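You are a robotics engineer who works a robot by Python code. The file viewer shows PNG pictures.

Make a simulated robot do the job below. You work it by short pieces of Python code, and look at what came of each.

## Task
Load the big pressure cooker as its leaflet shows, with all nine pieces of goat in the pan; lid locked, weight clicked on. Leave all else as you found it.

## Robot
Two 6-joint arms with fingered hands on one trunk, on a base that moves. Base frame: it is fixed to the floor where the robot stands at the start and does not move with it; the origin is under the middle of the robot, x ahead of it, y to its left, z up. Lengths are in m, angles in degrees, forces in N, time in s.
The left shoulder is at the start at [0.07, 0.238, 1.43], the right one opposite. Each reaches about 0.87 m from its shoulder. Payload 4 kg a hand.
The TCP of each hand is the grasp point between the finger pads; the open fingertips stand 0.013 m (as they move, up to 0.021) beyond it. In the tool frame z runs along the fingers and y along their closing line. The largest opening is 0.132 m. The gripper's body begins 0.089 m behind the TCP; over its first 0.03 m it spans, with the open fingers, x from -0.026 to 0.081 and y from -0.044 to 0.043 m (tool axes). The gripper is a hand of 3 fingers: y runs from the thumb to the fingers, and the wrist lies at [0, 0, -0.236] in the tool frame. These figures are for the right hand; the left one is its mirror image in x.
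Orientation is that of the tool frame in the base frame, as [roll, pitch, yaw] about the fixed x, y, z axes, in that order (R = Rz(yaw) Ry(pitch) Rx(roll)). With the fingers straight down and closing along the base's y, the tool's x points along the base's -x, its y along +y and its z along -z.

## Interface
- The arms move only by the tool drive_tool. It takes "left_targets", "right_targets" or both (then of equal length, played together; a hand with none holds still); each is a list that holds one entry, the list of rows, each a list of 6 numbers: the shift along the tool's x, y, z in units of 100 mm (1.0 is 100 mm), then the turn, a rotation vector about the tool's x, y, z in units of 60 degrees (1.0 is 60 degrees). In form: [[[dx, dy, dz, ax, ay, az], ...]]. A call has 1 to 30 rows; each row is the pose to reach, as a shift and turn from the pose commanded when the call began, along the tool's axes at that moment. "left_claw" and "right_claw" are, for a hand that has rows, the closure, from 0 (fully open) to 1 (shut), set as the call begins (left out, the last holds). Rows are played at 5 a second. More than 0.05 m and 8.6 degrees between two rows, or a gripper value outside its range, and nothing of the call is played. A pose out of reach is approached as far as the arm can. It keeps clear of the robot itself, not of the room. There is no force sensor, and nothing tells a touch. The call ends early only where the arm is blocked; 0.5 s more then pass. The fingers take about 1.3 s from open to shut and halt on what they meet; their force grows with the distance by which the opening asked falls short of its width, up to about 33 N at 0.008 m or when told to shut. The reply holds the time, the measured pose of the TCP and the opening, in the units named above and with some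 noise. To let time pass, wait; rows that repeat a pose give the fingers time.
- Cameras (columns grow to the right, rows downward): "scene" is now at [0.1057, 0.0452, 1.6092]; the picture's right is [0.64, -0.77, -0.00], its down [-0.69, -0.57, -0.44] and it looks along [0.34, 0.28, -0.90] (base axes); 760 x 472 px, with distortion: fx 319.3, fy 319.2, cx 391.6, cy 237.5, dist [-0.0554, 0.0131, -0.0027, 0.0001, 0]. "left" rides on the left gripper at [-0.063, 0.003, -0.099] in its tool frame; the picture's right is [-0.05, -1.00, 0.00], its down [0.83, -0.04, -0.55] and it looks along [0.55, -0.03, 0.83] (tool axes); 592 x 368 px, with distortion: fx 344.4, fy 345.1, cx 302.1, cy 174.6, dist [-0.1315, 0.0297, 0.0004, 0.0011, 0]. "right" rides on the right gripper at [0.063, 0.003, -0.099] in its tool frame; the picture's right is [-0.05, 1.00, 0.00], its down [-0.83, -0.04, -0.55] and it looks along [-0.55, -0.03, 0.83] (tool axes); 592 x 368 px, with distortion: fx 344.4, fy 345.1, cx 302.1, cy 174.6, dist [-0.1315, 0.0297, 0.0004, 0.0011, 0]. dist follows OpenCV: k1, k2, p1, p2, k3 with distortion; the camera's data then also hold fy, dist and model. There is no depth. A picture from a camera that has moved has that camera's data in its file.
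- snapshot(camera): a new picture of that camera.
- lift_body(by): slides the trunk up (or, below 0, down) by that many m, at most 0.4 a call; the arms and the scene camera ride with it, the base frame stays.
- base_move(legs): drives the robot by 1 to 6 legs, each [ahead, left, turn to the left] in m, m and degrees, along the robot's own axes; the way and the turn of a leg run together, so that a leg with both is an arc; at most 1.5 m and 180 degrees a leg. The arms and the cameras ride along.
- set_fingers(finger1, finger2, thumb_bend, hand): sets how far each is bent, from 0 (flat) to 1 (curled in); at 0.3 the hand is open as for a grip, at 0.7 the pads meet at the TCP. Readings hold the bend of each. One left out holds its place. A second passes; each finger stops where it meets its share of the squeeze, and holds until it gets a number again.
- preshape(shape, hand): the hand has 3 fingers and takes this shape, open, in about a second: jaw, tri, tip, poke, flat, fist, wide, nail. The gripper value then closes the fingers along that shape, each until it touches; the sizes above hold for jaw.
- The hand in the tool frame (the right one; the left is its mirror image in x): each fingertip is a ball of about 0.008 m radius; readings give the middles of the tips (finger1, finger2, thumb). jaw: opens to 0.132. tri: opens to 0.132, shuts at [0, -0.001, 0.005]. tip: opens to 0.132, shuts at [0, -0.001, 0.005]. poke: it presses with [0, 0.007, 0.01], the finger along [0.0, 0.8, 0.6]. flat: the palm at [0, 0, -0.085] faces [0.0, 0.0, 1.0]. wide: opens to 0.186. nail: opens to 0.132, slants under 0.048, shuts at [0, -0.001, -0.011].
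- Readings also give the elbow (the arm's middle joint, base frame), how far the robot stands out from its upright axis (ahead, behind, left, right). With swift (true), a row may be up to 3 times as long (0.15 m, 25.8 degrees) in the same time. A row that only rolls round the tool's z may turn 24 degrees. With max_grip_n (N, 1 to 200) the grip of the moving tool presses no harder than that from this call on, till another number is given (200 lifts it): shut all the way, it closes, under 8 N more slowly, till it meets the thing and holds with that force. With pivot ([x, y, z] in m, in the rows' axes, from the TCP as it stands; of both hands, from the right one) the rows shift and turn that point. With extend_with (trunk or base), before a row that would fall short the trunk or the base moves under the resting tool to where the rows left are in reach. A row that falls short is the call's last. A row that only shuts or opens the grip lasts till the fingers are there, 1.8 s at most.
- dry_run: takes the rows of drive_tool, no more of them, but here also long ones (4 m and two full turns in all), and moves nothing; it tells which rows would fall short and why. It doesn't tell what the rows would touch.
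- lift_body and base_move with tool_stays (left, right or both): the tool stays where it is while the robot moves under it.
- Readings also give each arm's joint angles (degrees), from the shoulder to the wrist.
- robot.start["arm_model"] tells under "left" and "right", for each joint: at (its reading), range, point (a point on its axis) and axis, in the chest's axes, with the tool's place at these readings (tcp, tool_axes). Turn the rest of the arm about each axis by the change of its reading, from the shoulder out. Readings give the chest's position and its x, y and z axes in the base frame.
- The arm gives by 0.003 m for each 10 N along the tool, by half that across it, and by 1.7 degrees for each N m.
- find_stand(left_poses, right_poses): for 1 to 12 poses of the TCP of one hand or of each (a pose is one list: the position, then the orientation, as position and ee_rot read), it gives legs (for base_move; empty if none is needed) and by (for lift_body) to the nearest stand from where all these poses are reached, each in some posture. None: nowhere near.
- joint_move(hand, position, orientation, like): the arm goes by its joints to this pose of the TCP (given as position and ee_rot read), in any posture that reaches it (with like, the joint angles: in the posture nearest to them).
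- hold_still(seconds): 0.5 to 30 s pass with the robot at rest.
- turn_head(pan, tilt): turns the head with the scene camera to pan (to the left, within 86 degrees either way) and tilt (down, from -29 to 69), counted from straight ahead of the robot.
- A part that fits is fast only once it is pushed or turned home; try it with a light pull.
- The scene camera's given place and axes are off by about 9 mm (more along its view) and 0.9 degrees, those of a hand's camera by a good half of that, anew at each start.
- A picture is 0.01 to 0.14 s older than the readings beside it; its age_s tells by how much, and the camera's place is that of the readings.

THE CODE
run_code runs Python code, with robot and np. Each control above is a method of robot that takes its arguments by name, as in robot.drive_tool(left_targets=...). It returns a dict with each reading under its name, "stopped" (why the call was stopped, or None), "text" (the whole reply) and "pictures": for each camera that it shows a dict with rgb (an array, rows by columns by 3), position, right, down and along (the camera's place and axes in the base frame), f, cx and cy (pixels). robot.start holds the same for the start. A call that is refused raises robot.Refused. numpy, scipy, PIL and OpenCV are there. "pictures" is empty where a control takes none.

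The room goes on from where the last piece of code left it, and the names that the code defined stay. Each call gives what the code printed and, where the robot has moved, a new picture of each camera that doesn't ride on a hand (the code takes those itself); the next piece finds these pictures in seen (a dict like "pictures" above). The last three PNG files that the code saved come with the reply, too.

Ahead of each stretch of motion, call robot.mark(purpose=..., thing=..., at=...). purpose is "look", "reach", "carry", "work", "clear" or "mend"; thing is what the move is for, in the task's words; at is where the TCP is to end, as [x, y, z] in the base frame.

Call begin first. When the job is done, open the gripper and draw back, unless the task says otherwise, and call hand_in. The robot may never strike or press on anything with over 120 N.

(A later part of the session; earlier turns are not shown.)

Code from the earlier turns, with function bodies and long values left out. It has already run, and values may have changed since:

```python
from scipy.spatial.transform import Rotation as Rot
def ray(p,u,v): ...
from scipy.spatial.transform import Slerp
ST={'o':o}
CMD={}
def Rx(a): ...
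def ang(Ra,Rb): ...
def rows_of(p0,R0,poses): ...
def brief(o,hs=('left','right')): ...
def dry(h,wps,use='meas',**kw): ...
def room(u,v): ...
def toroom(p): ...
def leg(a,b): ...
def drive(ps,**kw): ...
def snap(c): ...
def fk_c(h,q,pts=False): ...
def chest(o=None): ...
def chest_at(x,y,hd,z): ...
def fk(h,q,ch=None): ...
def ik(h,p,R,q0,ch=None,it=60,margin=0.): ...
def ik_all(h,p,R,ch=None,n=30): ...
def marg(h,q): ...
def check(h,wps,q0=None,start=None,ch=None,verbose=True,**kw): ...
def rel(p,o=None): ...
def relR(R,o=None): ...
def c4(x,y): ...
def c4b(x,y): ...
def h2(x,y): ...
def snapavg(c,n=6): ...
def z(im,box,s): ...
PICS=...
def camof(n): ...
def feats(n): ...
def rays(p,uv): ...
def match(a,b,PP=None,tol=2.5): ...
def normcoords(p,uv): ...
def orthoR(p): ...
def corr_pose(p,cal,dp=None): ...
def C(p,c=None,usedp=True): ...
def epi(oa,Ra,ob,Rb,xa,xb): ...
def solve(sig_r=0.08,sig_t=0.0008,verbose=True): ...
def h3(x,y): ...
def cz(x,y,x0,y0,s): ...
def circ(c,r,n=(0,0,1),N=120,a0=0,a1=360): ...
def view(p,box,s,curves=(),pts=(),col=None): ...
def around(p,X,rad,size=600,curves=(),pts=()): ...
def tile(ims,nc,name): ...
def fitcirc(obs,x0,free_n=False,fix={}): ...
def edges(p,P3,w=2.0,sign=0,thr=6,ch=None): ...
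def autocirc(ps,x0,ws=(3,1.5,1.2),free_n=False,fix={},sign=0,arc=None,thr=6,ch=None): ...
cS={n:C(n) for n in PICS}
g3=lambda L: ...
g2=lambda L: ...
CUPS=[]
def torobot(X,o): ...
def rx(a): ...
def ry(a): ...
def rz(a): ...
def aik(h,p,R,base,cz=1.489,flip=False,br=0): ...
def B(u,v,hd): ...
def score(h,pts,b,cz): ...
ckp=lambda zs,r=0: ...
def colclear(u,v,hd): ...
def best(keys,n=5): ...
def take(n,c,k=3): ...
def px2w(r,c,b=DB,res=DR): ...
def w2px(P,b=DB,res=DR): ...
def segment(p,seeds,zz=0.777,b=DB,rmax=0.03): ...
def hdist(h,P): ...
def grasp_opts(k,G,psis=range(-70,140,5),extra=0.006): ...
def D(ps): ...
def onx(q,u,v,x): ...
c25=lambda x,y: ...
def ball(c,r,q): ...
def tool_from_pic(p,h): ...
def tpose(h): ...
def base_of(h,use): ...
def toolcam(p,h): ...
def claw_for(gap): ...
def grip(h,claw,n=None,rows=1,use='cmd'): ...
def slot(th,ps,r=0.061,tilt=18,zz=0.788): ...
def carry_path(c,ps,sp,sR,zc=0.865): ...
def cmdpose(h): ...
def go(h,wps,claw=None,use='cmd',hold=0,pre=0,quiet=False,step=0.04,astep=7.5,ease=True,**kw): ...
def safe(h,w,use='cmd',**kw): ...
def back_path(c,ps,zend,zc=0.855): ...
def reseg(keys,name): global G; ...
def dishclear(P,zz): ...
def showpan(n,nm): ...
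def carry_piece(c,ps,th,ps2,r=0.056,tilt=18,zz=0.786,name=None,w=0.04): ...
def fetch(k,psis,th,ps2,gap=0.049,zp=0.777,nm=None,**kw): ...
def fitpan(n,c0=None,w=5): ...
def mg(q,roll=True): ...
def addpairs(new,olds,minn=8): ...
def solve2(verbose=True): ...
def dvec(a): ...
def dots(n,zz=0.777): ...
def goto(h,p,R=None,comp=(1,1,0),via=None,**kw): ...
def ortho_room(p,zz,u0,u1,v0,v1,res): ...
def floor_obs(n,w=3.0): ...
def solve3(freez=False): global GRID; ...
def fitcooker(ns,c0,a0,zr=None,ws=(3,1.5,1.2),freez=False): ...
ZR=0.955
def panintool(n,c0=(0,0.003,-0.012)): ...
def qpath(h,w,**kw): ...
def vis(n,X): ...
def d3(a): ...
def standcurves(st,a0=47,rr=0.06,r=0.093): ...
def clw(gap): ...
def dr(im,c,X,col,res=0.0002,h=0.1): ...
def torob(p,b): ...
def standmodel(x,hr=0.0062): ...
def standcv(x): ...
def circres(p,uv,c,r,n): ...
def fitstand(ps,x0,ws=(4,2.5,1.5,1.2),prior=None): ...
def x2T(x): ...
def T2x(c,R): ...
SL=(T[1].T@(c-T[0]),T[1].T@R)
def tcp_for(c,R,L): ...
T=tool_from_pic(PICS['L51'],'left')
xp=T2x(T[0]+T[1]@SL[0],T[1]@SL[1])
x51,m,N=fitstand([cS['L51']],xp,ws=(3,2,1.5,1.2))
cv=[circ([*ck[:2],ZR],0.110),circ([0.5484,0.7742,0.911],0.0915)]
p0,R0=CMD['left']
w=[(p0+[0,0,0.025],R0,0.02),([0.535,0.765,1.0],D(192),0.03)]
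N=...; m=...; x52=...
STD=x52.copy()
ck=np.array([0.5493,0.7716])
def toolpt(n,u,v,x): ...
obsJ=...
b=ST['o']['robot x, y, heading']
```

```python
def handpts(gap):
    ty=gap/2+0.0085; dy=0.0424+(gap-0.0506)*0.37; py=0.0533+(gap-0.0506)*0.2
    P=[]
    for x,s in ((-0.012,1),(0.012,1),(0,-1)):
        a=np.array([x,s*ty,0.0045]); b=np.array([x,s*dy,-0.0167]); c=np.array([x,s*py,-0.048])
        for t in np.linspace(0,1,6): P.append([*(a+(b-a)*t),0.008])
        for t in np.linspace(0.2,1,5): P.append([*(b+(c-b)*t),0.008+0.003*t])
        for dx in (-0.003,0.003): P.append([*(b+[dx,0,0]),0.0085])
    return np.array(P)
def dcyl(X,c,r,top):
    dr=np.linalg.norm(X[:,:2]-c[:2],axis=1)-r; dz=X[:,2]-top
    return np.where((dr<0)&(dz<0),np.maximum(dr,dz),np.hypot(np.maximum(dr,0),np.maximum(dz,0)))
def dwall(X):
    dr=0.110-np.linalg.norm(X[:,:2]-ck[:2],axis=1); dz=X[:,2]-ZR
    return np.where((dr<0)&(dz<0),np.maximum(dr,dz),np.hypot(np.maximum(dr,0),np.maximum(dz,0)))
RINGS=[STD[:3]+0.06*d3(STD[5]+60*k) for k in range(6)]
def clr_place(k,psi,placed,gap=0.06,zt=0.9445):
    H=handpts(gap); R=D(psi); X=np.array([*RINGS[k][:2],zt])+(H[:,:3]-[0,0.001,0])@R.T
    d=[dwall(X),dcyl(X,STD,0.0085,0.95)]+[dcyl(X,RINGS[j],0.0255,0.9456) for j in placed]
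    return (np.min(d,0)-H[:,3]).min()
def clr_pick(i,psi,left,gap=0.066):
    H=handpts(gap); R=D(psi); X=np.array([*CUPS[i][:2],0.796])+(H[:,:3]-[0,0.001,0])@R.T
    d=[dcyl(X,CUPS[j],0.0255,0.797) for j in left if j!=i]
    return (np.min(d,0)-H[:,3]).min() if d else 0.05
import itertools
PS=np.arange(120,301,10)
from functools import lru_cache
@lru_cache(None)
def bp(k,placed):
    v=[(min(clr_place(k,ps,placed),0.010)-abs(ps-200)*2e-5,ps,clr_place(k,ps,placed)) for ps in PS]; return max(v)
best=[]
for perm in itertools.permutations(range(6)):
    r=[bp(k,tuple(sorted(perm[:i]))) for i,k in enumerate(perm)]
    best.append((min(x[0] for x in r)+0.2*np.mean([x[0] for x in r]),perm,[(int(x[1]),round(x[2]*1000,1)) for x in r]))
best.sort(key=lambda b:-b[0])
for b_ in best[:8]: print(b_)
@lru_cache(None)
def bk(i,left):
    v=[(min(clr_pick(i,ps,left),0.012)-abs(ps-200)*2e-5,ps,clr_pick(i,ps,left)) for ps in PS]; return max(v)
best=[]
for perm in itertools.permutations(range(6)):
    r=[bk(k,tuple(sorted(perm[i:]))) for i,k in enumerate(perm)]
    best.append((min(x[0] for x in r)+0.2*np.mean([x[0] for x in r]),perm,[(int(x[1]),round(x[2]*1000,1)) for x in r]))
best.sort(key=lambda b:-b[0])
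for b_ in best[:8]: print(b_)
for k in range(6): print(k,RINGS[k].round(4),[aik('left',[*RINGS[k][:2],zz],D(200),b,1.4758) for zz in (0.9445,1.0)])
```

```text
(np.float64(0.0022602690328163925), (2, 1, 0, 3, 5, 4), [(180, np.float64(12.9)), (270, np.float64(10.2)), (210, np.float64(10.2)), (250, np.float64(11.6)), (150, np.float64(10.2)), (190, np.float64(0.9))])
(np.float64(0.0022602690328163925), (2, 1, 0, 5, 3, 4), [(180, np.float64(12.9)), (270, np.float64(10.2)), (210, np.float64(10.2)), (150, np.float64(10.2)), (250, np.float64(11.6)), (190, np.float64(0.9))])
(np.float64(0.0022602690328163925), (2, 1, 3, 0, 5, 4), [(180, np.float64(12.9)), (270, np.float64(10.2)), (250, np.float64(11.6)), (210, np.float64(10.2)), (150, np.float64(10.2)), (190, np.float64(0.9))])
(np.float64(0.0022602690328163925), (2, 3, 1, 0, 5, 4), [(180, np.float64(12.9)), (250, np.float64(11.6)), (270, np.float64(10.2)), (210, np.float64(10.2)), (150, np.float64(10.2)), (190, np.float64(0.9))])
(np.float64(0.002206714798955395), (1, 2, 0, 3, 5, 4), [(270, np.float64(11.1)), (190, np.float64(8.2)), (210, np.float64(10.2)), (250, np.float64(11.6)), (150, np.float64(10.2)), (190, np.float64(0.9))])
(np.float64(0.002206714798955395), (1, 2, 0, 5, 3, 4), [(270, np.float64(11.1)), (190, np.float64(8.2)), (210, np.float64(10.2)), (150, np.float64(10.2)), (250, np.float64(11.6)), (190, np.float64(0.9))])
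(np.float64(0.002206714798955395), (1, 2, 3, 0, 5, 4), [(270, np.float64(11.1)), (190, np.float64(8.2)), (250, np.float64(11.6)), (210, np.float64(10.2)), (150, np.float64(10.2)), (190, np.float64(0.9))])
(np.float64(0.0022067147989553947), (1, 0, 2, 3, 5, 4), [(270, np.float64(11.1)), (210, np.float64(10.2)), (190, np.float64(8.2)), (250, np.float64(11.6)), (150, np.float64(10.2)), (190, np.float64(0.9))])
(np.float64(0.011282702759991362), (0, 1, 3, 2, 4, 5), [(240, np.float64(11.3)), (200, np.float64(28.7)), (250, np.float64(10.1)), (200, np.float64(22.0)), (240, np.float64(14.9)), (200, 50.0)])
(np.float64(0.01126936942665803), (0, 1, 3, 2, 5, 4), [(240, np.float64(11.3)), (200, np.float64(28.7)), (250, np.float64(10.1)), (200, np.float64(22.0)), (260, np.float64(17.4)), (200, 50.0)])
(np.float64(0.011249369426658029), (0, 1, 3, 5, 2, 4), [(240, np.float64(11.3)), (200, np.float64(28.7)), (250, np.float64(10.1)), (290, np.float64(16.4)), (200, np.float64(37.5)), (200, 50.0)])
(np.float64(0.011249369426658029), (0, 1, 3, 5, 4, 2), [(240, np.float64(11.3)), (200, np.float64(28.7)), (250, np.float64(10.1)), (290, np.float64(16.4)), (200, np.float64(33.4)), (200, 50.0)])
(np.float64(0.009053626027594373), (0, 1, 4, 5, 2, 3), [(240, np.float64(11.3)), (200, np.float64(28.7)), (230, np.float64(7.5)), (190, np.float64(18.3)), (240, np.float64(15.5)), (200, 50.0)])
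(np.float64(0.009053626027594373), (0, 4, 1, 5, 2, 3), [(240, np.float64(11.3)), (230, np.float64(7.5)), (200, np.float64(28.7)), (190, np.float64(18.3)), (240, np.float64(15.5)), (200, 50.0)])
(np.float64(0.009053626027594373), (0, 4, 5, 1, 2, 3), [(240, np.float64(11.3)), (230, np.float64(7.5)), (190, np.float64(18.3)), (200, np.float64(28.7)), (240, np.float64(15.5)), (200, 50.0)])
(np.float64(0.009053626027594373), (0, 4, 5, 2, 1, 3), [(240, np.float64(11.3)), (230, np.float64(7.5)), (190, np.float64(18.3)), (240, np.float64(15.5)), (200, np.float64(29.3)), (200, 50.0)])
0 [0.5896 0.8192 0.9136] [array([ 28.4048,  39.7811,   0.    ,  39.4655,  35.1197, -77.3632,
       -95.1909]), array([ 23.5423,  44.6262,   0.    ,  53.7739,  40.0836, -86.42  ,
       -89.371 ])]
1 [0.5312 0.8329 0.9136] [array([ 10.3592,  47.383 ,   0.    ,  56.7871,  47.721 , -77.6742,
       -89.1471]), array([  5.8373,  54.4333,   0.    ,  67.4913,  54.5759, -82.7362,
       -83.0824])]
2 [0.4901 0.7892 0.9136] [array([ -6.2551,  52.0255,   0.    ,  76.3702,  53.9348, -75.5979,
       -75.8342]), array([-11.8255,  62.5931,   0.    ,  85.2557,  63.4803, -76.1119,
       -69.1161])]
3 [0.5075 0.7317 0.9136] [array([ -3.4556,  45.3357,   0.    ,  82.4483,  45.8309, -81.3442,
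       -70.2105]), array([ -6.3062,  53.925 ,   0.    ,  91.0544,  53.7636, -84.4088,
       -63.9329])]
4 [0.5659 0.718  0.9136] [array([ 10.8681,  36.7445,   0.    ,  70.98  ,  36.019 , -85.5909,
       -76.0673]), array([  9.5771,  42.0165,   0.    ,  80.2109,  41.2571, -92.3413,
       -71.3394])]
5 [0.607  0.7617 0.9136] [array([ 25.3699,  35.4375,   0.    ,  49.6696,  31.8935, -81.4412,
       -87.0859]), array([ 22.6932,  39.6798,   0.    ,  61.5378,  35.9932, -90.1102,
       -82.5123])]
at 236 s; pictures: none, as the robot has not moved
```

```python
def plan(p0,R0,wps,step=0.04,astep=7.5,blend=0.04,n=None,ease=True):
    """wps: list of (p,R[,step]); corner-rounded path with eased ends; ease may be the window in rows"""
    P=[np.array(p0,float)];Rs=[R0];T=[0.]
    for w in wps:
        p=np.array(w[0],float) if w[0] is not None else P[-1]; R=w[1] if w[1] is not None else Rs[-1]
        st=w[2] if len(w)>2 else step
        T.append(T[-1]+max(np.linalg.norm(p-P[-1])/st,ang(Rs[-1],R)/astep,1e-3)); P.append(p);Rs.append(R)
    P=np.array(P);T=np.array(T); sl=Slerp(T,Rot.from_matrix(np.array(Rs)))
    tot=T[-1]
    w=(1.5 if ease is True else float(ease)) if ease and tot>1.5 else 0.0
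    N=n or max(1,int(np.ceil(tot+w-1e-6)))
    out=[]
    for i in range(1,N+1):
        t=(tot+w)*i/N
        ts=np.clip(t-np.linspace(0,w,9),0,tot)
        p=np.array([np.interp(ts,T,P[:,k]).mean() for k in range(3)])
        out.append((p,sl(ts).mean().as_matrix()))
    return out
c0=CUPS[0]
robot.mark(purpose="reach",thing="cup",at=[c0[0],c0[1],0.796])
w=[([0.425,0.635,0.98],D(215)),([0.335,0.545,0.875],D(237)),([c0[0],c0[1],0.85],D(240),0.025)]
qpath('left',w)
if safe('left',w):
    go('left',w,claw=clw(0.068))
    take('L53','left')
    tile([view(cS['L53'],np.array([0,0,592,368]),2.5,[np.vstack([circ([c[0],c[1],0.797],0.0255,N=40) for c in CUPS])])],1,'a.png')
```

```text
n 12 qmin [-32.  14.   0.  83.  12. -86. -76.] qmax [ -0.  54.   0. 114.  53. -75. -21.] jump 11.3
rows 12 worst 0.0001 margin 29.6 maxjump 11.2 q_end [-32.  14.   0. 107.  12. -75. -20.]
left t 239.1 at [0.3252 0.5298 0.851 ] err mm [1.9 0.4 1. ] rot err [-0.19  0.26  0.09] gap 0.0676 q [-32.4, 14.2, 0.0, 108.0, 12.6, -75.2, -20.2] chest 1.4761
at 239 s; pictures: scene, a.png
```

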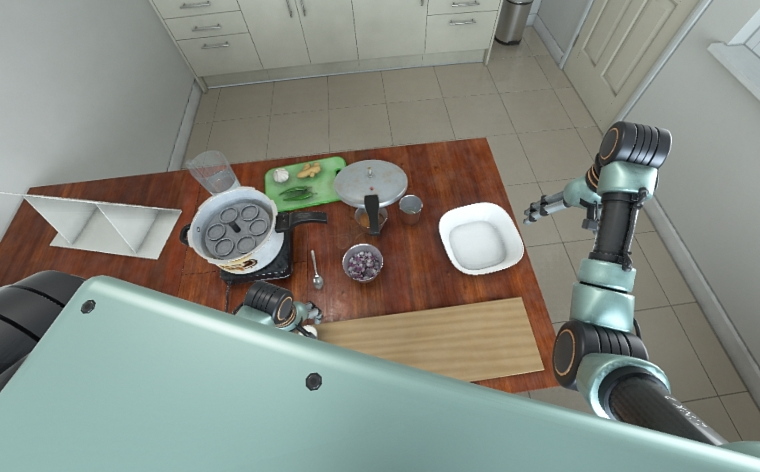

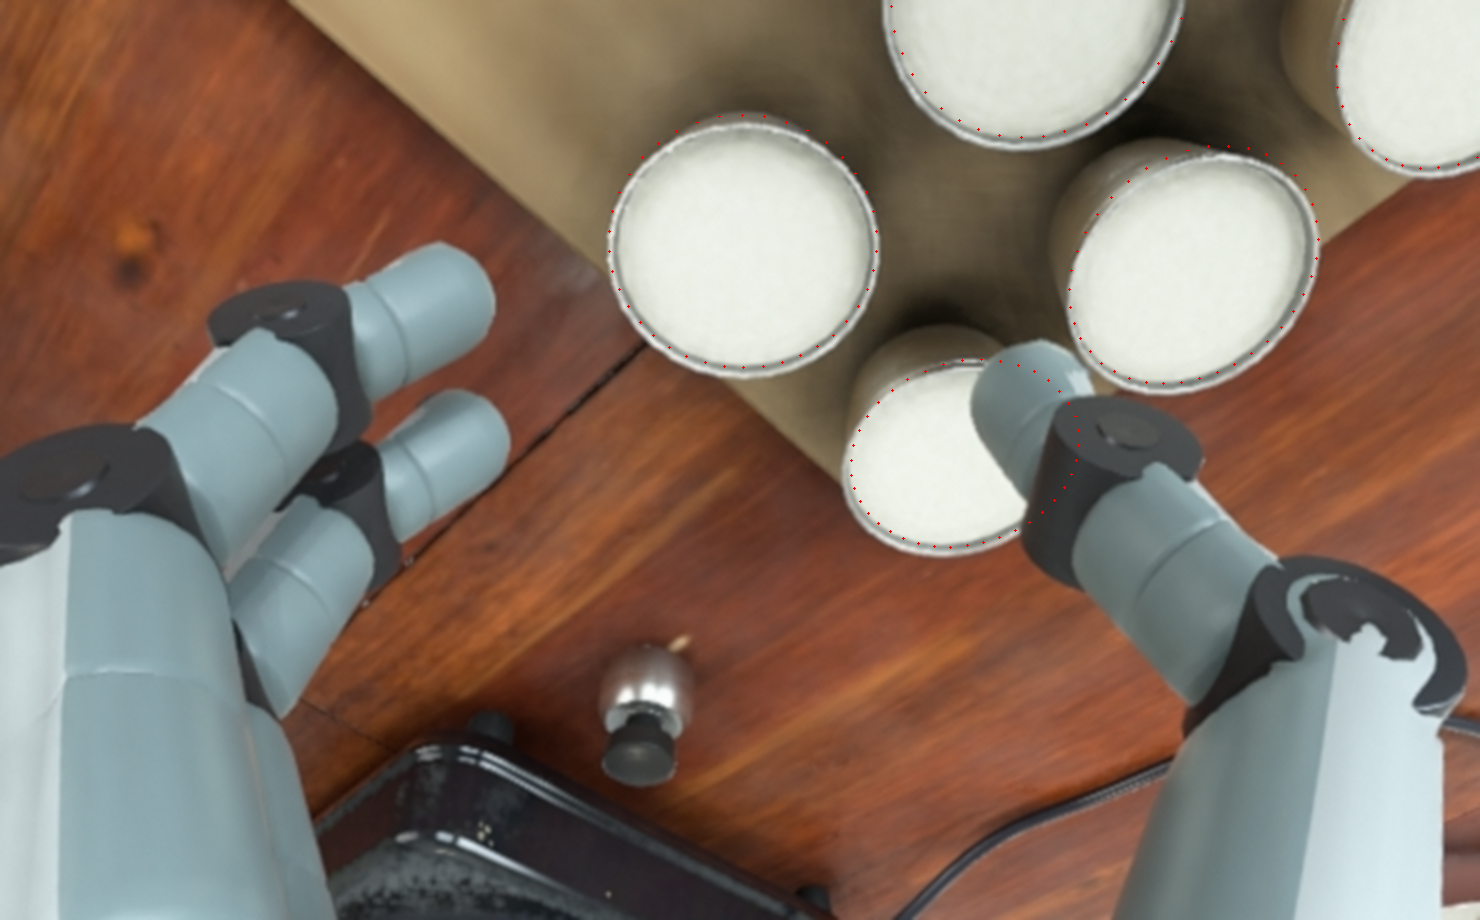

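```python
def fitcup(ps,c,fix={'z':0.797},ws=(5,2.5,1.5),r=0.0258):
    return autocirc(ps,(c[0],c[1],c[2],r),ws=ws,fix=fix,sign=-1,ch=2,thr=10)
CU={}
for i in range(6):
    try:
        f=fitcup([cS['L53']],[*CUPS[i][:2],0.797]); print(i,f); CU[i]=f[0]
    except Exception as e: print(i,'no')
c=CU[0]
def grip_tcp(c,psi,zt): return np.array([c[0],c[1],zt])-D(psi)[:,1]*0.001
pg=grip_tcp(c,240,0.7955)
go('left',[(pg+[-0.0008,0,0.02],D(240),0.02),(pg+[-0.0008,0,0],D(240),0.012)])
take('L54','left')
f=fitcup([cS['L53'],cS['L54']],c,fix={},ws=(6,3,1.5)); print(f)
T=tool_from_pic(PICS['L54'],'left'); print('cup in tool',T[1].T@(f[0][:3]-T[0]))
tile([view(cS['L54'],np.array([0,0,592,368]),2.5,[circ(f[0][:3],f[0][3]),circ([*f[0][:2],0.765],0.021)])],1,'a.png')
```

```text
0 (array([0.324 , 0.5312, 0.797 , 0.026 ]), 0.1, 120)
1 (array([0.3038, 0.5969, 0.797 , 0.0261]), 0.1, 76)
2 (array([0.2584, 0.5111, 0.797 , 0.026 ]), 0.09, 58)
3 (array([0.2453, 0.5755, 0.797 , 0.0261]), 0.1, 118)
4 no
5 (array([0.1856, 0.5501, 0.797 , 0.026 ]), 0.08, 40)
left t 240.5 at [0.3245 0.5311 0.7953] err mm [ 2.1 -0.6 -0.2] rot err [-0.29  0.34  0.06] gap 0.0676 q [-28.4, 11.4, 0.0, 95.2, 11.1, -66.8, -23.7] chest 1.4761
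(array([0.3248, 0.5324, 0.7933, 0.0268]), 0.2, 240)
cup in tool [ 0.0013 -0.0004  0.0021]
at 241 s; pictures: scene, a.png
```

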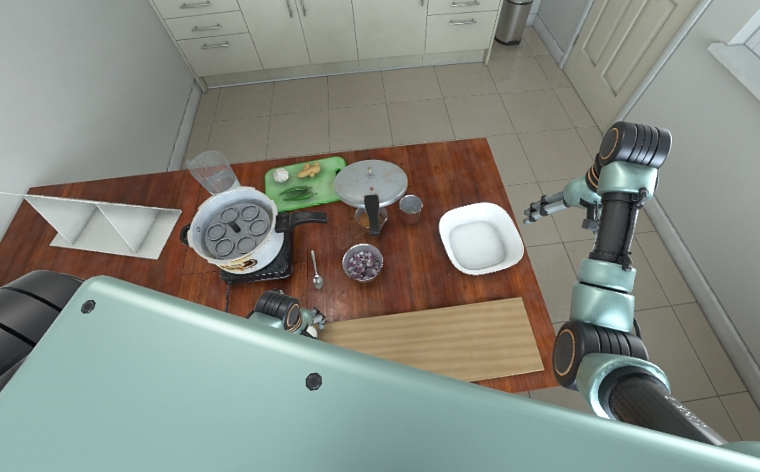

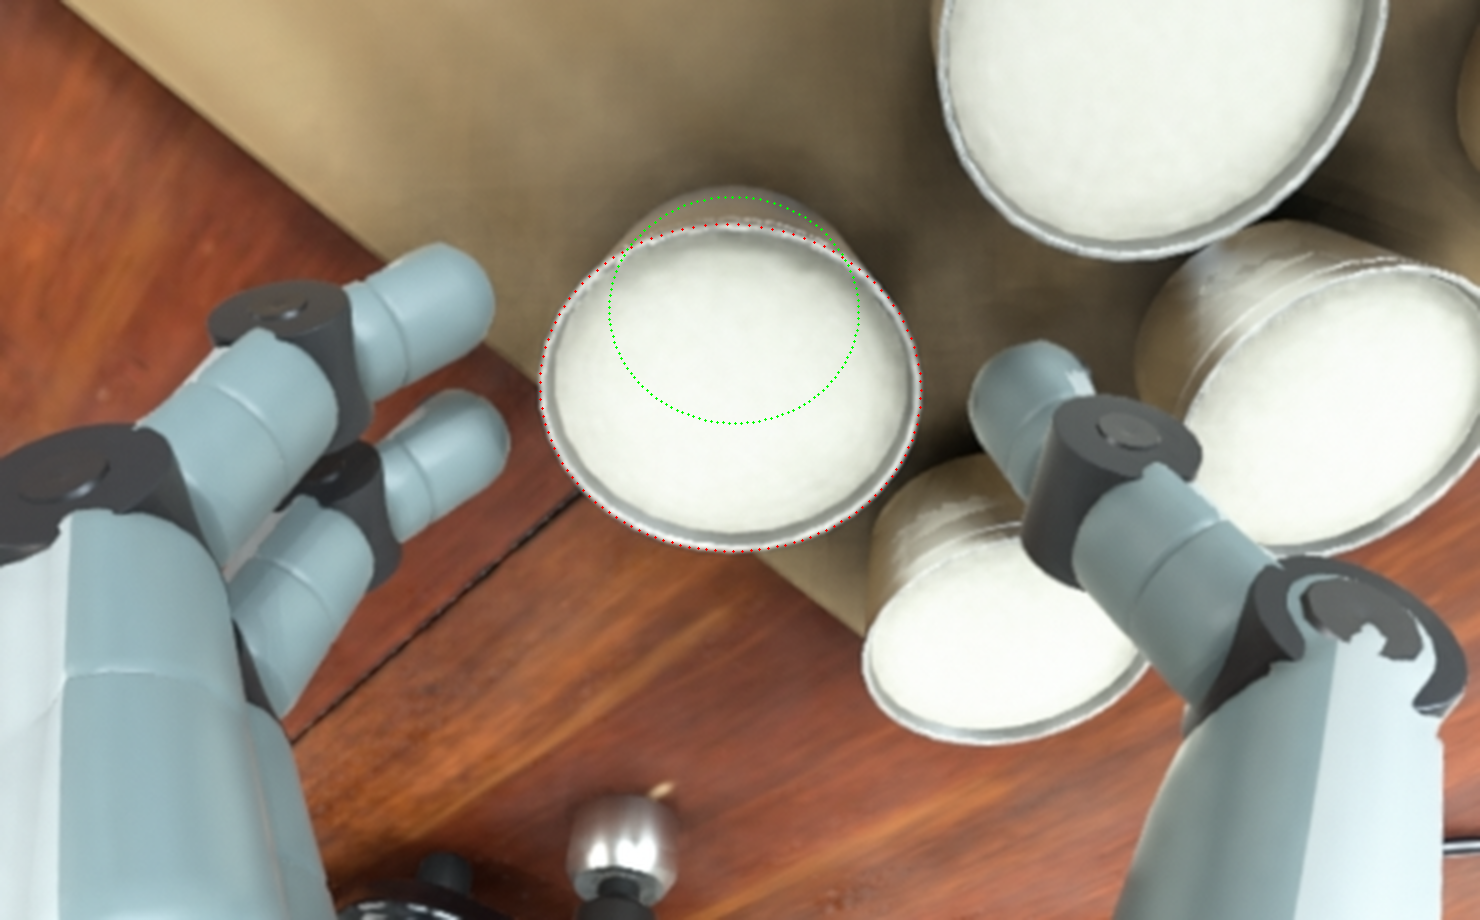

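```python
for i in (0,1,2,3,5):
    a=fitcup([cS['L53']],CU[i],fix={'z':0.795})[0]
    try:
        b_=fitcup([cS['L54']],a,fix={'z':0.795},ws=(6,3,1.5))
        f=fitcup([cS['L53'],cS['L54']],a,fix={},ws=(6,3,1.5)); print(i,a,b_,f)
    except Exception as e: print(i,'no')
T3=tool_from_pic(PICS['L53'],'left'); print(T3[0],T[0])
# bottoms
ims=[]
for n,i in (('L54',3),('L54',1),('L53',3),('L53',5)):
    cc=fitcup([cS[n]],CU[i],fix={'z':0.795},ws=(6,3,1.5))[0]
    ims.append(around(cS[n],[*cc[:2],0.78],0.045,600,[circ(cc[:3],cc[3],N=60),circ([*cc[:2],0.765],0.0225,N=60)]))
tile(ims,2,'a.png')
```

```text
0 [0.3244 0.5319 0.795  0.0264] (array([0.3243, 0.5314, 0.795 , 0.0264]), 0.1, 119) (array([0.3248, 0.5324, 0.7933, 0.0268]), 0.2, 239)
1 [0.304  0.5985 0.795  0.0265] (array([0.3037, 0.598 , 0.795 , 0.0266]), 0.09, 80) (array([0.3039, 0.5993, 0.794 , 0.0268]), 0.11, 156)
2 [0.2579 0.5115 0.795  0.0263] (array([0.2575, 0.5109, 0.795 , 0.0264]), 0.16, 66) (array([0.257 , 0.5116, 0.7931, 0.0268]), 0.35, 125)
3 [0.2446 0.5768 0.795  0.0264] (array([0.2442, 0.5765, 0.795 , 0.0265]), 0.09, 52) (array([0.2444, 0.577 , 0.7946, 0.0265]), 0.18, 167)
5 no
[0.3252 0.5298 0.851 ] [0.3245 0.5311 0.7953]
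at 241 s; pictures: a.png
```

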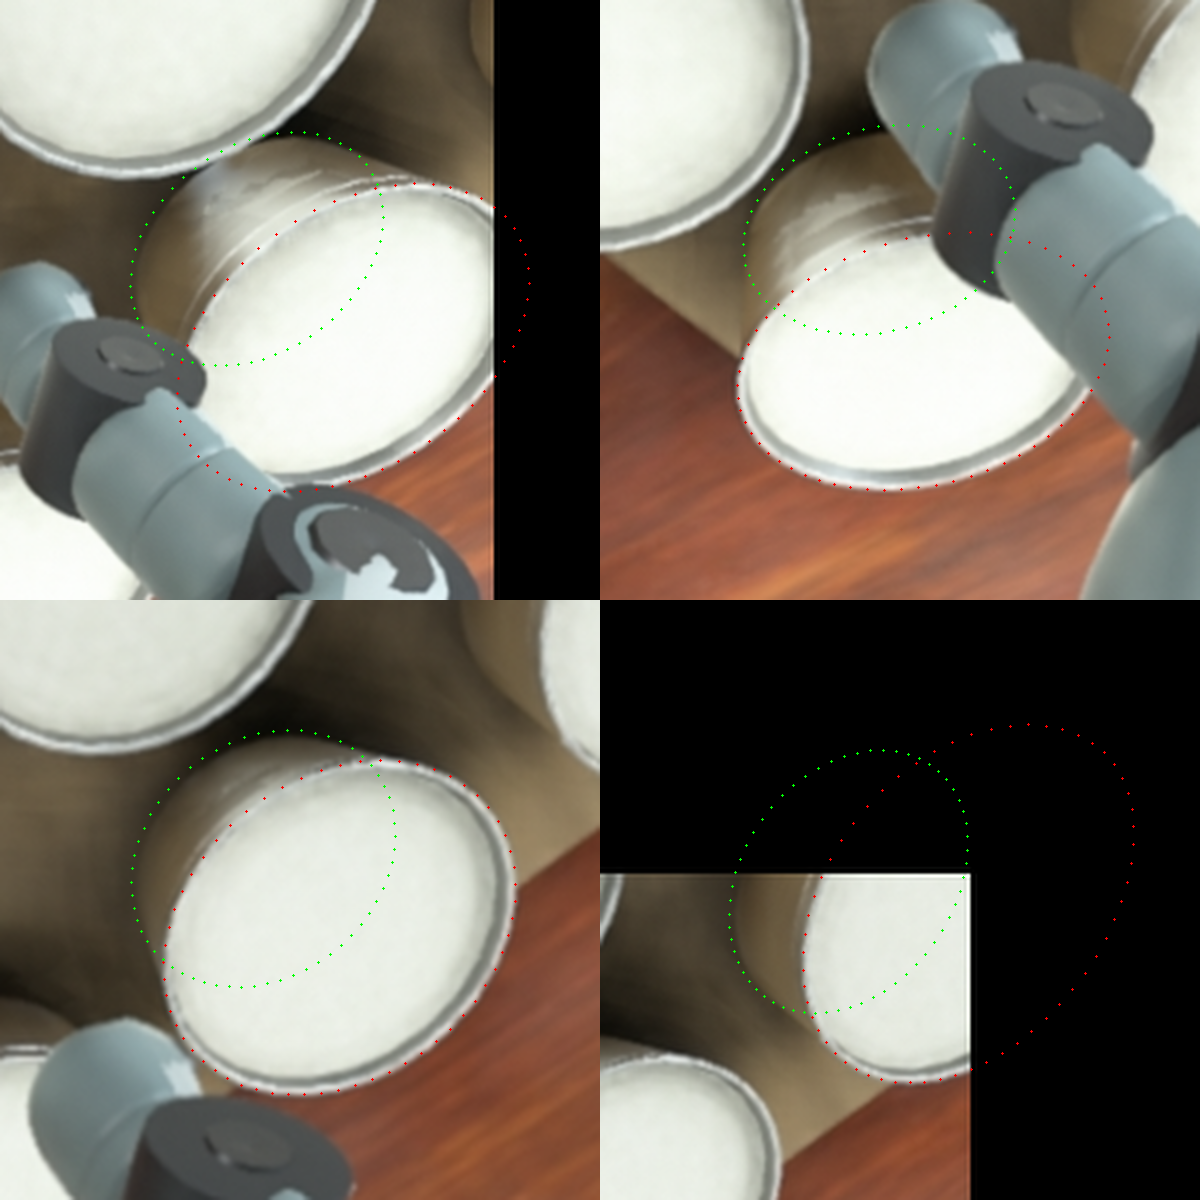

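```python
CZ=0.7945; CR=0.0265; CH=0.030
CU={0:np.array([0.3244,0.5317]),1:np.array([0.3038,0.5985]),2:np.array([0.2576,0.5113]),3:np.array([0.2444,0.5767]),4:np.array([0.1921,0.4912]),5:np.array([0.1843,0.551])}
p0,R0=CMD['left']
o=go('left',[(p0+[0,0,-0.0025],R0)],claw=1.0,max_grip_n=10,hold=3)
print(o['left_fingertips'],o['left_bend'])
def cupinhand(name,guess=None):
    T=tool_from_pic(PICS[name],'left'); g=T[0]+T[1]@(np.array([0,0.001,-0.0015]) if guess is None else guess)
    x,m,N=autocirc([cS[name]],(*g,CR,0,0),ws=(6,3,1.5,1.2),fix={'r':CR},free_n=True,sign=-1,ch=2,thr=10)
    n=np.array([x[4],x[5],1]); n/=np.linalg.norm(n)
    print(' cup top',x[:3].round(4),'tilt deg',np.degrees(x[4:6]).round(1),'in tool',(T[1].T@(x[:3]-T[0])).round(4),'res',m,N)
    return x[:3],n,T
take('L55','left'); ct,cn,T=cupinhand('L55')
tile([view(cS['L55'],np.array([0,0,592,368]),2.5,[circ(ct,CR,cn),circ(ct-CH*cn,0.0215,cn)])],1,'a.png')
```

```text
left t 241.8 at [0.322  0.5303 0.7937] err mm [-0.3 -1.4  0.7] rot err [-0.31  0.28  0.08] gap 0.0414 q [-28.3, 11.2, 0.0, 94.6, 11.0, -66.3, -23.8] chest 1.4761
[[-0.0122, 0.0311, 0.0059], [0.0121, 0.0302, 0.0049], [-0.0003, -0.0299, 0.0046]] [0.56, 0.57, 0.58]
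 cup top [0.3226 0.5312 0.7955] tilt deg [-0.1 -0.1] in tool [ 0.0011 -0.     -0.0019] res 0.11 119
at 242 s; pictures: scene, a.png
```

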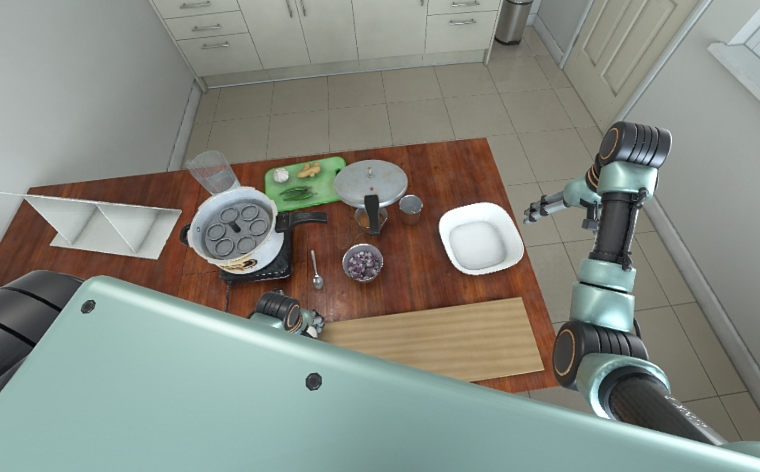

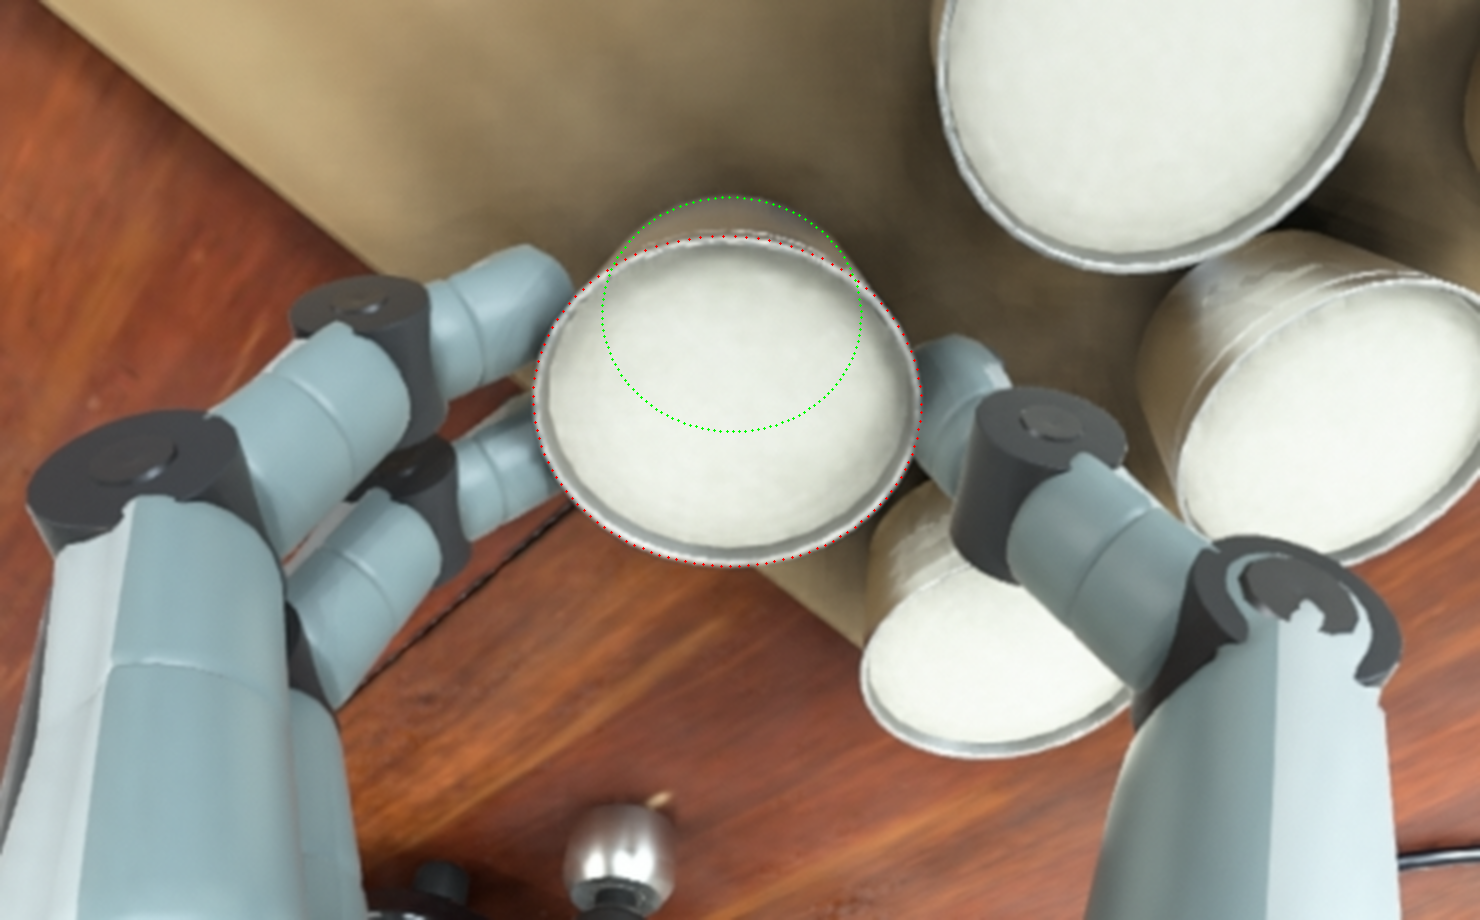

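```python
def dbody(X):
    r=np.linalg.norm(X[:,:2]-ck[:2],axis=1); dr=np.maximum(0.110-r,r-0.122); dz=X[:,2]-ZR
    return np.where((dr<0)&(dz<0),np.maximum(dr,dz),np.hypot(np.maximum(dr,0),np.maximum(dz,0)))
cupP=np.vstack([np.c_[circ([0,0,0.028],0.0215,N=16),np.zeros(16)],np.c_[circ([0,0,-0.002],0.0265,N=16),np.zeros(16)]])
PLACED=[]; LEFT=[1,2,3,4,5]
def pathclr(w,gap,cup,left=None,placed=None,start=None,**kw):
    p0,R0=start or CMD['left']; ps=[(p0,R0)]+plan(p0,R0,w,**kw); H=handpts(gap)
    if cup: H=np.vstack([H,cupP])
    out=[]
    for (a,Ra),(b_,Rb) in zip(ps[:-1],ps[1:]):
        m=[]
        for t in (0.25,0.5,0.75,1):
            X=a+(b_-a)*t+H[:,:3]@(Ra if t<0.5 else Rb).T
            d=[dbody(X),dcyl(X,STD,0.0085,0.95)]+[dcyl(X,RINGS[j],CR,0.944) for j in (PLACED if placed is None else placed)]+[dcyl(X,CU[j],CR,CZ) for j in (LEFT if left is None else left)]
            m.append((np.min(d,0)-H[:,3]).min())
        out.append(min(m))
    P=np.array([p for p,R in [ps[0]]+ps+[ps[-1]]]); acc=np.diff(P,2,axis=0)/0.04
    print('clear mm',(np.array(out)*1000).round().astype(int).tolist(),'max horiz acc',np.linalg.norm(acc[:,:2],axis=1).max().round(2)); return min(out)
def carry_wps(k,psi0,psi,off,zh=0.957):
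    p0,R0=CMD['left']; R=D(psi); tgt=np.array([*RINGS[k][:2],0])-(R@off)*[1,1,0]
    dirv=np.r_[p0[:2]-tgt[:2],0]; L=np.linalg.norm(dirv); dirv/=L
    # point on the straight line that is 0.185 from the cooker's axis
    s=np.linspace(0,L,400); Q=tgt+s[:,None]*dirv; q=Q[np.argmax(np.linalg.norm(Q[:,:2]-ck[:2],axis=1)>0.185)]
    up=p0+[0,0,0.045]; m=np.r_[q[:2],1.0]; f=np.linalg.norm(m-up)/(np.linalg.norm(m-up)+np.linalg.norm(m[:2]-tgt[:2]))
    return [(up,R0,0.022),(m,D(psi0+(psi-psi0)*f)),(tgt+[0,0,1.005],R),(tgt+[0,0,zh],R,0.018)]
off=T[1].T@(ct-T[0])
w=carry_wps(1,240,265,off); print([x[0].round(3) for x in w])
qpath('left',w,ease=3); cl=pathclr(w,0.045,True,ease=3)
```

```text
[array([0.322, 0.532, 0.838]), array([0.407, 0.653, 1.   ]), array([0.531, 0.832, 1.005]), array([0.531, 0.832, 0.957])]
n 19 qmin [-32.  11.   0.  60.  11. -82. -24.] qmax [  9.  70.   0. 117.  64. -67.  11.] jump 11.1
clear mm [15, 17, 19, 20, 37, 63, 84, 61, 39, 18, 16, 19, 23, 29, 27, 26, 24, 21, 20] max horiz acc 0.29
at 242 s; pictures: none, as the robot has not moved
```

```python
def hovercheck(name,k,show=True):
    take(name,'left'); ct,cn,T=cupinhand(name)
    xs,m,N=fitstand([cS[name]],STD,ws=(3,2,1.5,1.2)); c,R=x2T(xs); ring=c+R@(0.06*d3(60*k))
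    bot=ct-CH*cn; print(' stand',xs.round(4),m,N); print(' bottom-ring mm',((bot-ring)*1000).round(1),' vs stored',((bot-RINGS[k])*1000).round(1))
    if show: tile([view(cS[name],np.array([0,0,592,368]),2.5,standcv(xs)+[circ(ct,CR,cn,N=60),circ(bot,0.0215,cn,N=60)])],1,'a.png')
    return bot,ring,T
robot.mark(purpose="carry",thing="cup",at=[*RINGS[1][:2],0.942])
if safe('left',w):
    go('left',w,ease=3)
    bot,ring,T=hovercheck('L56',1)
```

```text
rows 18 worst 0.0001 margin 27.0 maxjump 12.0 q_end [  9.  49.   0.  60.  49. -79. -23.]
left t 246.9 at [0.5329 0.8314 0.9566] err mm [ 1.7 -0.3 -0.4] rot err [ 0.08  0.08 -0.1 ] gap 0.042 q [7.6, 49.6, 0.0, 61.5, 50.1, -79.0, -21.6] chest 1.4762
 cup top [0.5336 0.8329 0.9592] tilt deg [ 0.2 -0.7] in tool [ 0.0015  0.0006 -0.0026] res 0.18 112
 stand [ 0.5482  0.7745  0.9133 -0.0118 -0.0011 46.772 ] 0.25 123
 bottom-ring mm [ 2.6  1.3 16.6]  vs stored [ 2.2  0.4 15.6]
at 247 s; pictures: scene, a.png
```

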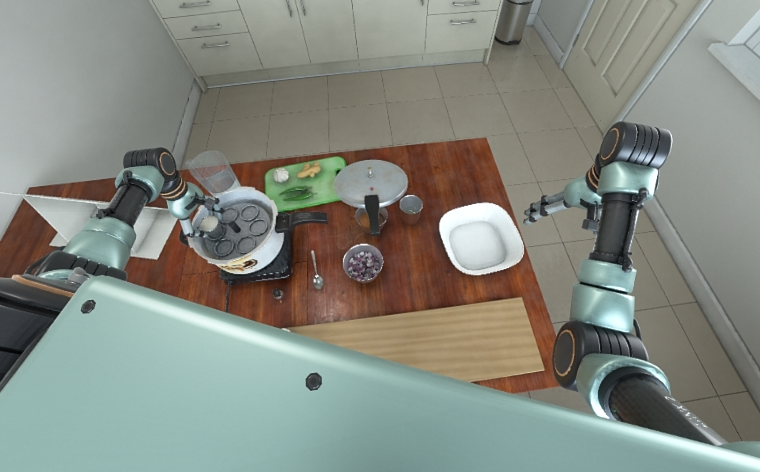

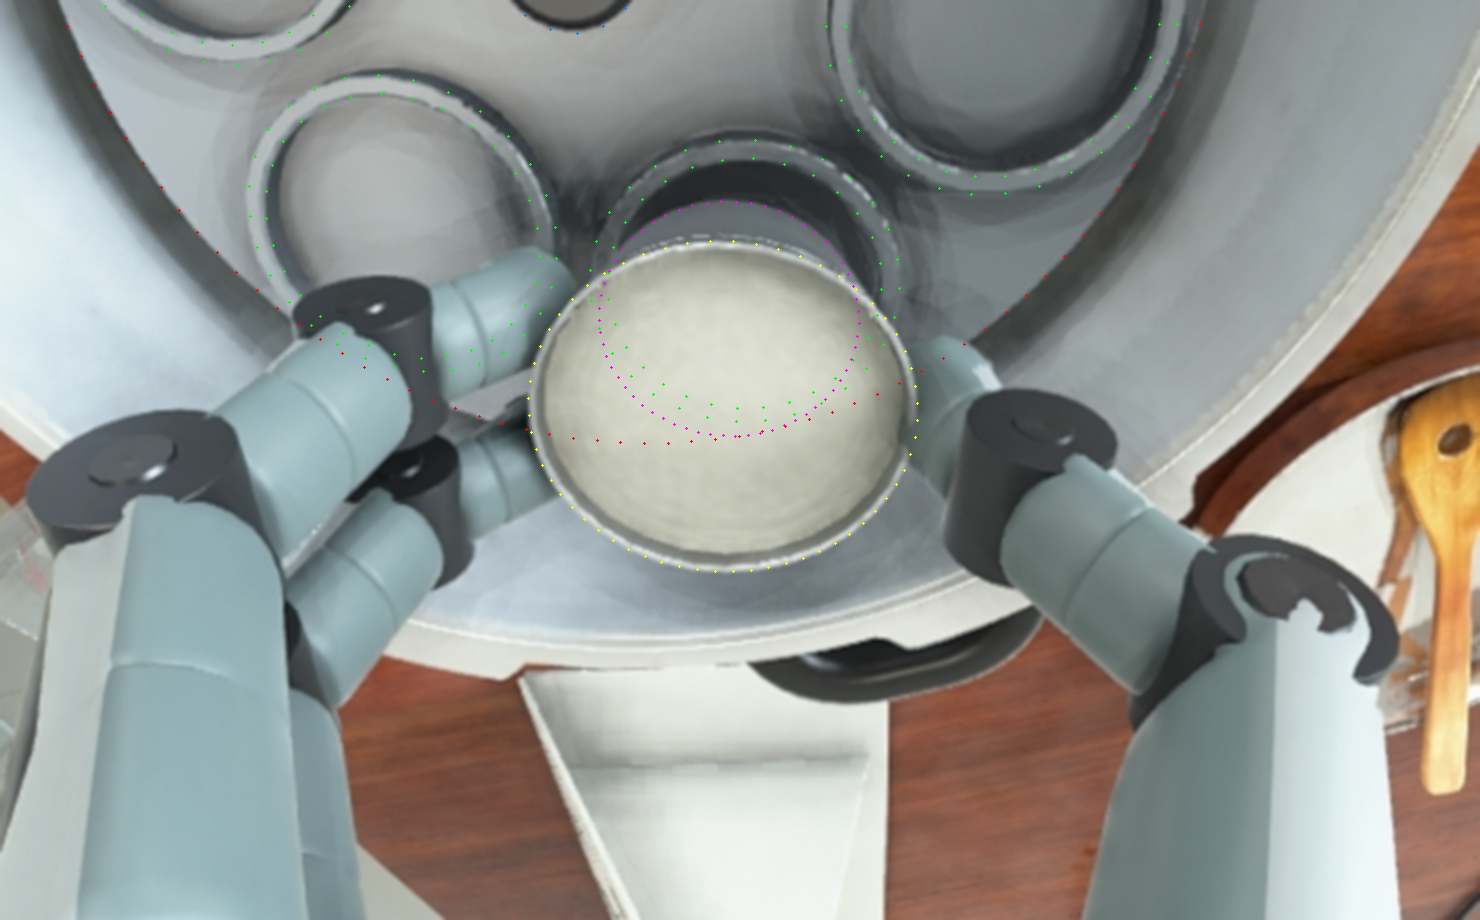

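```python
p0,R0=CMD['left']
d=np.array([-0.0018,-0.0007,-0.0158])
go('left',[(p0+d*[1,1,0.45],R0,0.007),(p0+d,R0,0.005)])
bot,ring,T=hovercheck('L57',1)
```

```text
left t 248.2 at [0.5285 0.8312 0.9401] err mm [-0.9  0.1 -1.1] rot err [-0.03  0.11 -0.16] gap 0.042 q [8.1, 48.1, 0.0, 59.1, 48.9, -77.3, -22.9] chest 1.4762
 cup top [0.5292 0.8326 0.9426] tilt deg [ 0.1 -0.7] in tool [ 0.0015  0.0006 -0.0026] res 0.17 117
 stand [ 0.5476  0.7743  0.9149 -0.026  -0.0063 47.5751] 0.21 68
 bottom-ring mm [-0.3  1.6 -0.7]  vs stored [-2.1  0.1 -0.9]
at 248 s; pictures: scene, a.png
```

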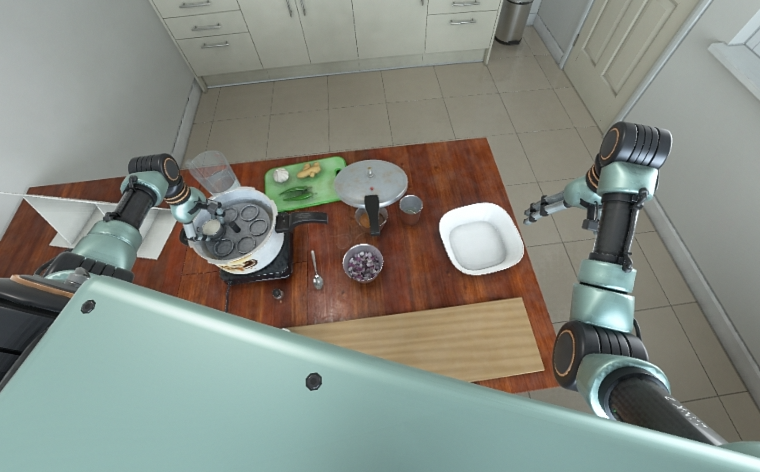

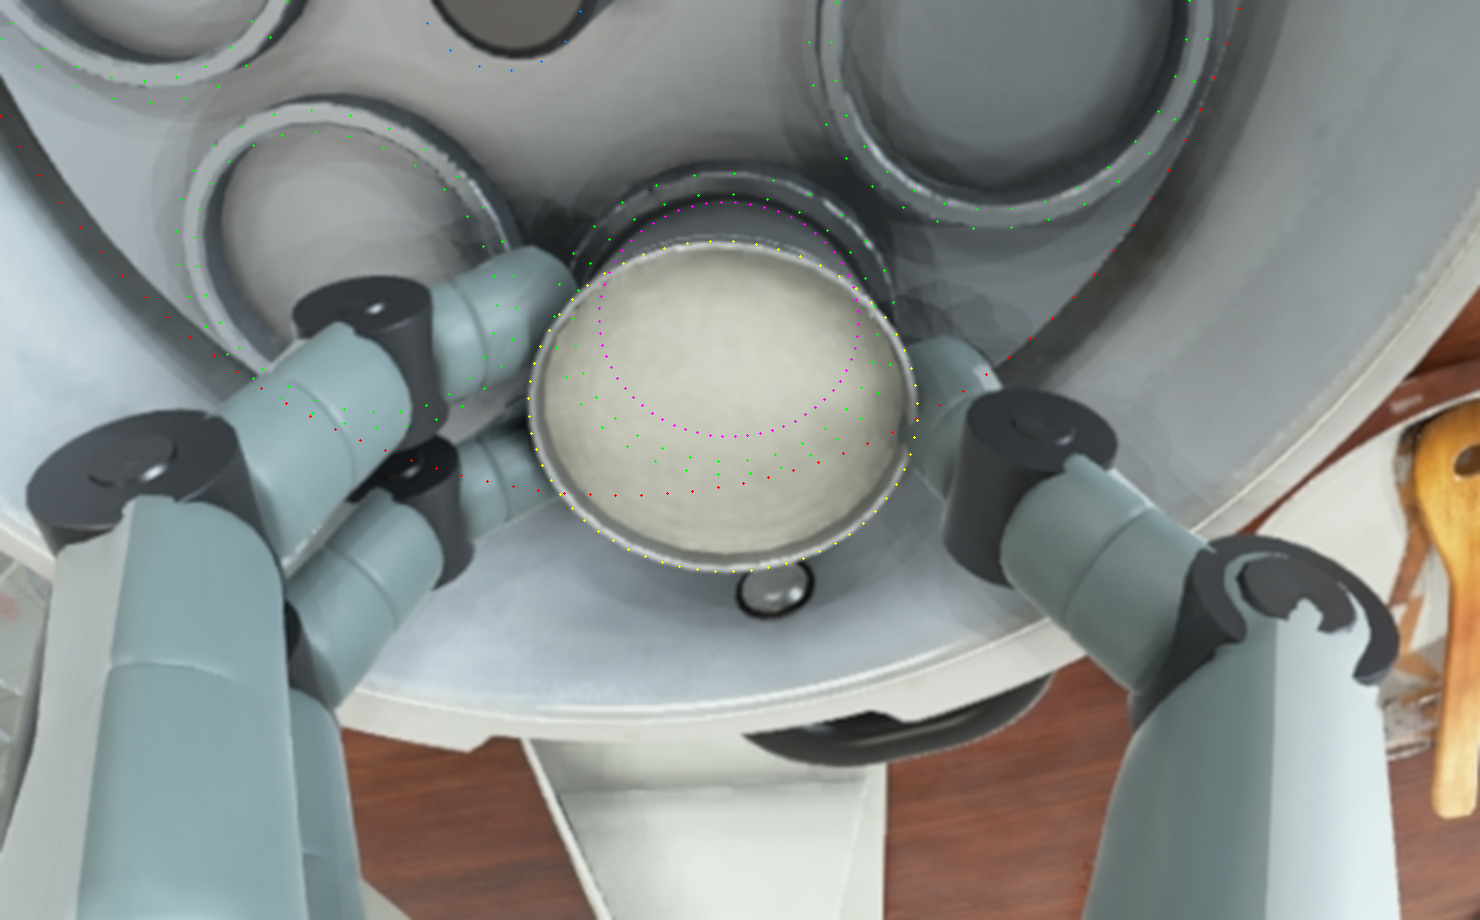

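```python
def return_wps(i,psi0,psi):
    p0,R0=CMD['left']; pg=grip_tcp(CU[i],psi,0.7932); R=D(psi)
    dirv=np.r_[pg[:2]-p0[:2],0]; L=np.linalg.norm(dirv); dirv/=L
    s=np.linspace(0,L,400); Q=p0*[1,1,0]+s[:,None]*dirv; q=Q[np.argmax(np.linalg.norm(Q[:,:2]-ck[:2],axis=1)>0.18)]
    m=np.r_[q[:2],0.985]; up=pg+[0,0,0.045]; f=np.linalg.norm(m[:2]-p0[:2])/(np.linalg.norm(m-up)+np.linalg.norm(m[:2]-p0[:2]))
    return [(p0+[0,0,0.02],R0,0.016),(np.r_[p0[:2],0.99],R0,0.03),(m,D(psi0+(psi-psi0)*f),0.047),(up,R,0.047),(pg,R,0.016)]
def release_and_reach(k,i,psi0,psi,gap=0.066,run=True):
    PLACED.append(k) if k not in PLACED else None
    w=return_wps(i,psi0,psi); Q=qpath('left',w); cl=pathclr(w,gap,False)
    if Q is None or cl<0.002 or not safe('left',w): print('NOT RUN'); return False
    robot.mark(purpose="reach",thing="cup",at=[*w[-1][0]])
    go('left',w,claw=clw(gap),pre=2); return True
def beforegrip(name,i):
    take(name,'left'); T=tool_from_pic(PICS[name],'left')
    f=fitcup([cS[name]],[*CU[i],0.795],fix={'z':0.795},ws=(8,4,1.5)); it=T[1].T@(f[0][:3]-T[0]); print(' cup',f,'in tool',it.round(4))
    return f,it
def scenecheck(name,fn='b.png'):
    take(name,'scene')
    cv=[np.vstack([circ(RINGS[j]+[0,0,CH],CR,N=24) for j in PLACED])]
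    tile([around(cS[name],[*ck[:2],0.94],0.13,700,cv),around(cS[name],[*ck[:2],0.94],0.13,700)],2,fn)
if release_and_reach(1,1,265,210):
    f,it=beforegrip('L58',1); scenecheck('S41')
    tile([view(cS['L58'],np.array([0,0,592,368]),2,[circ(f[0][:3],f[0][3],N=60)])],1,'a.png')
```

```text
n 15 qmin [-45.  22.   0.  58.  22. -81. -54.] qmax [  9.  83.   0. 113.  67. -51.   0.] jump 15.5
clear mm [7, 7, 16, 23, 20, 19, 16, 21, 51, 84, 48, 26, 13, 8, 8] max horiz acc 0.67
rows 15 worst 0.0001 margin 20.1 maxjump 15.8 q_end [-32.  23.   0.  93.  22. -60. -54.]
left t 253.5 at [0.3041 0.6    0.7925] err mm [ 0.8  0.7 -0.7] rot err [-0.21  0.18  0.11] gap 0.0651 q [-32.3, 22.7, 0.0, 93.1, 22.2, -60.6, -53.4] chest 1.4756
 cup (array([0.3047, 0.5974, 0.795 , 0.0263]), 0.1, 119) in tool [-0.0008  0.0026 -0.0025]
at 254 s; pictures: scene, b.png, a.png
```

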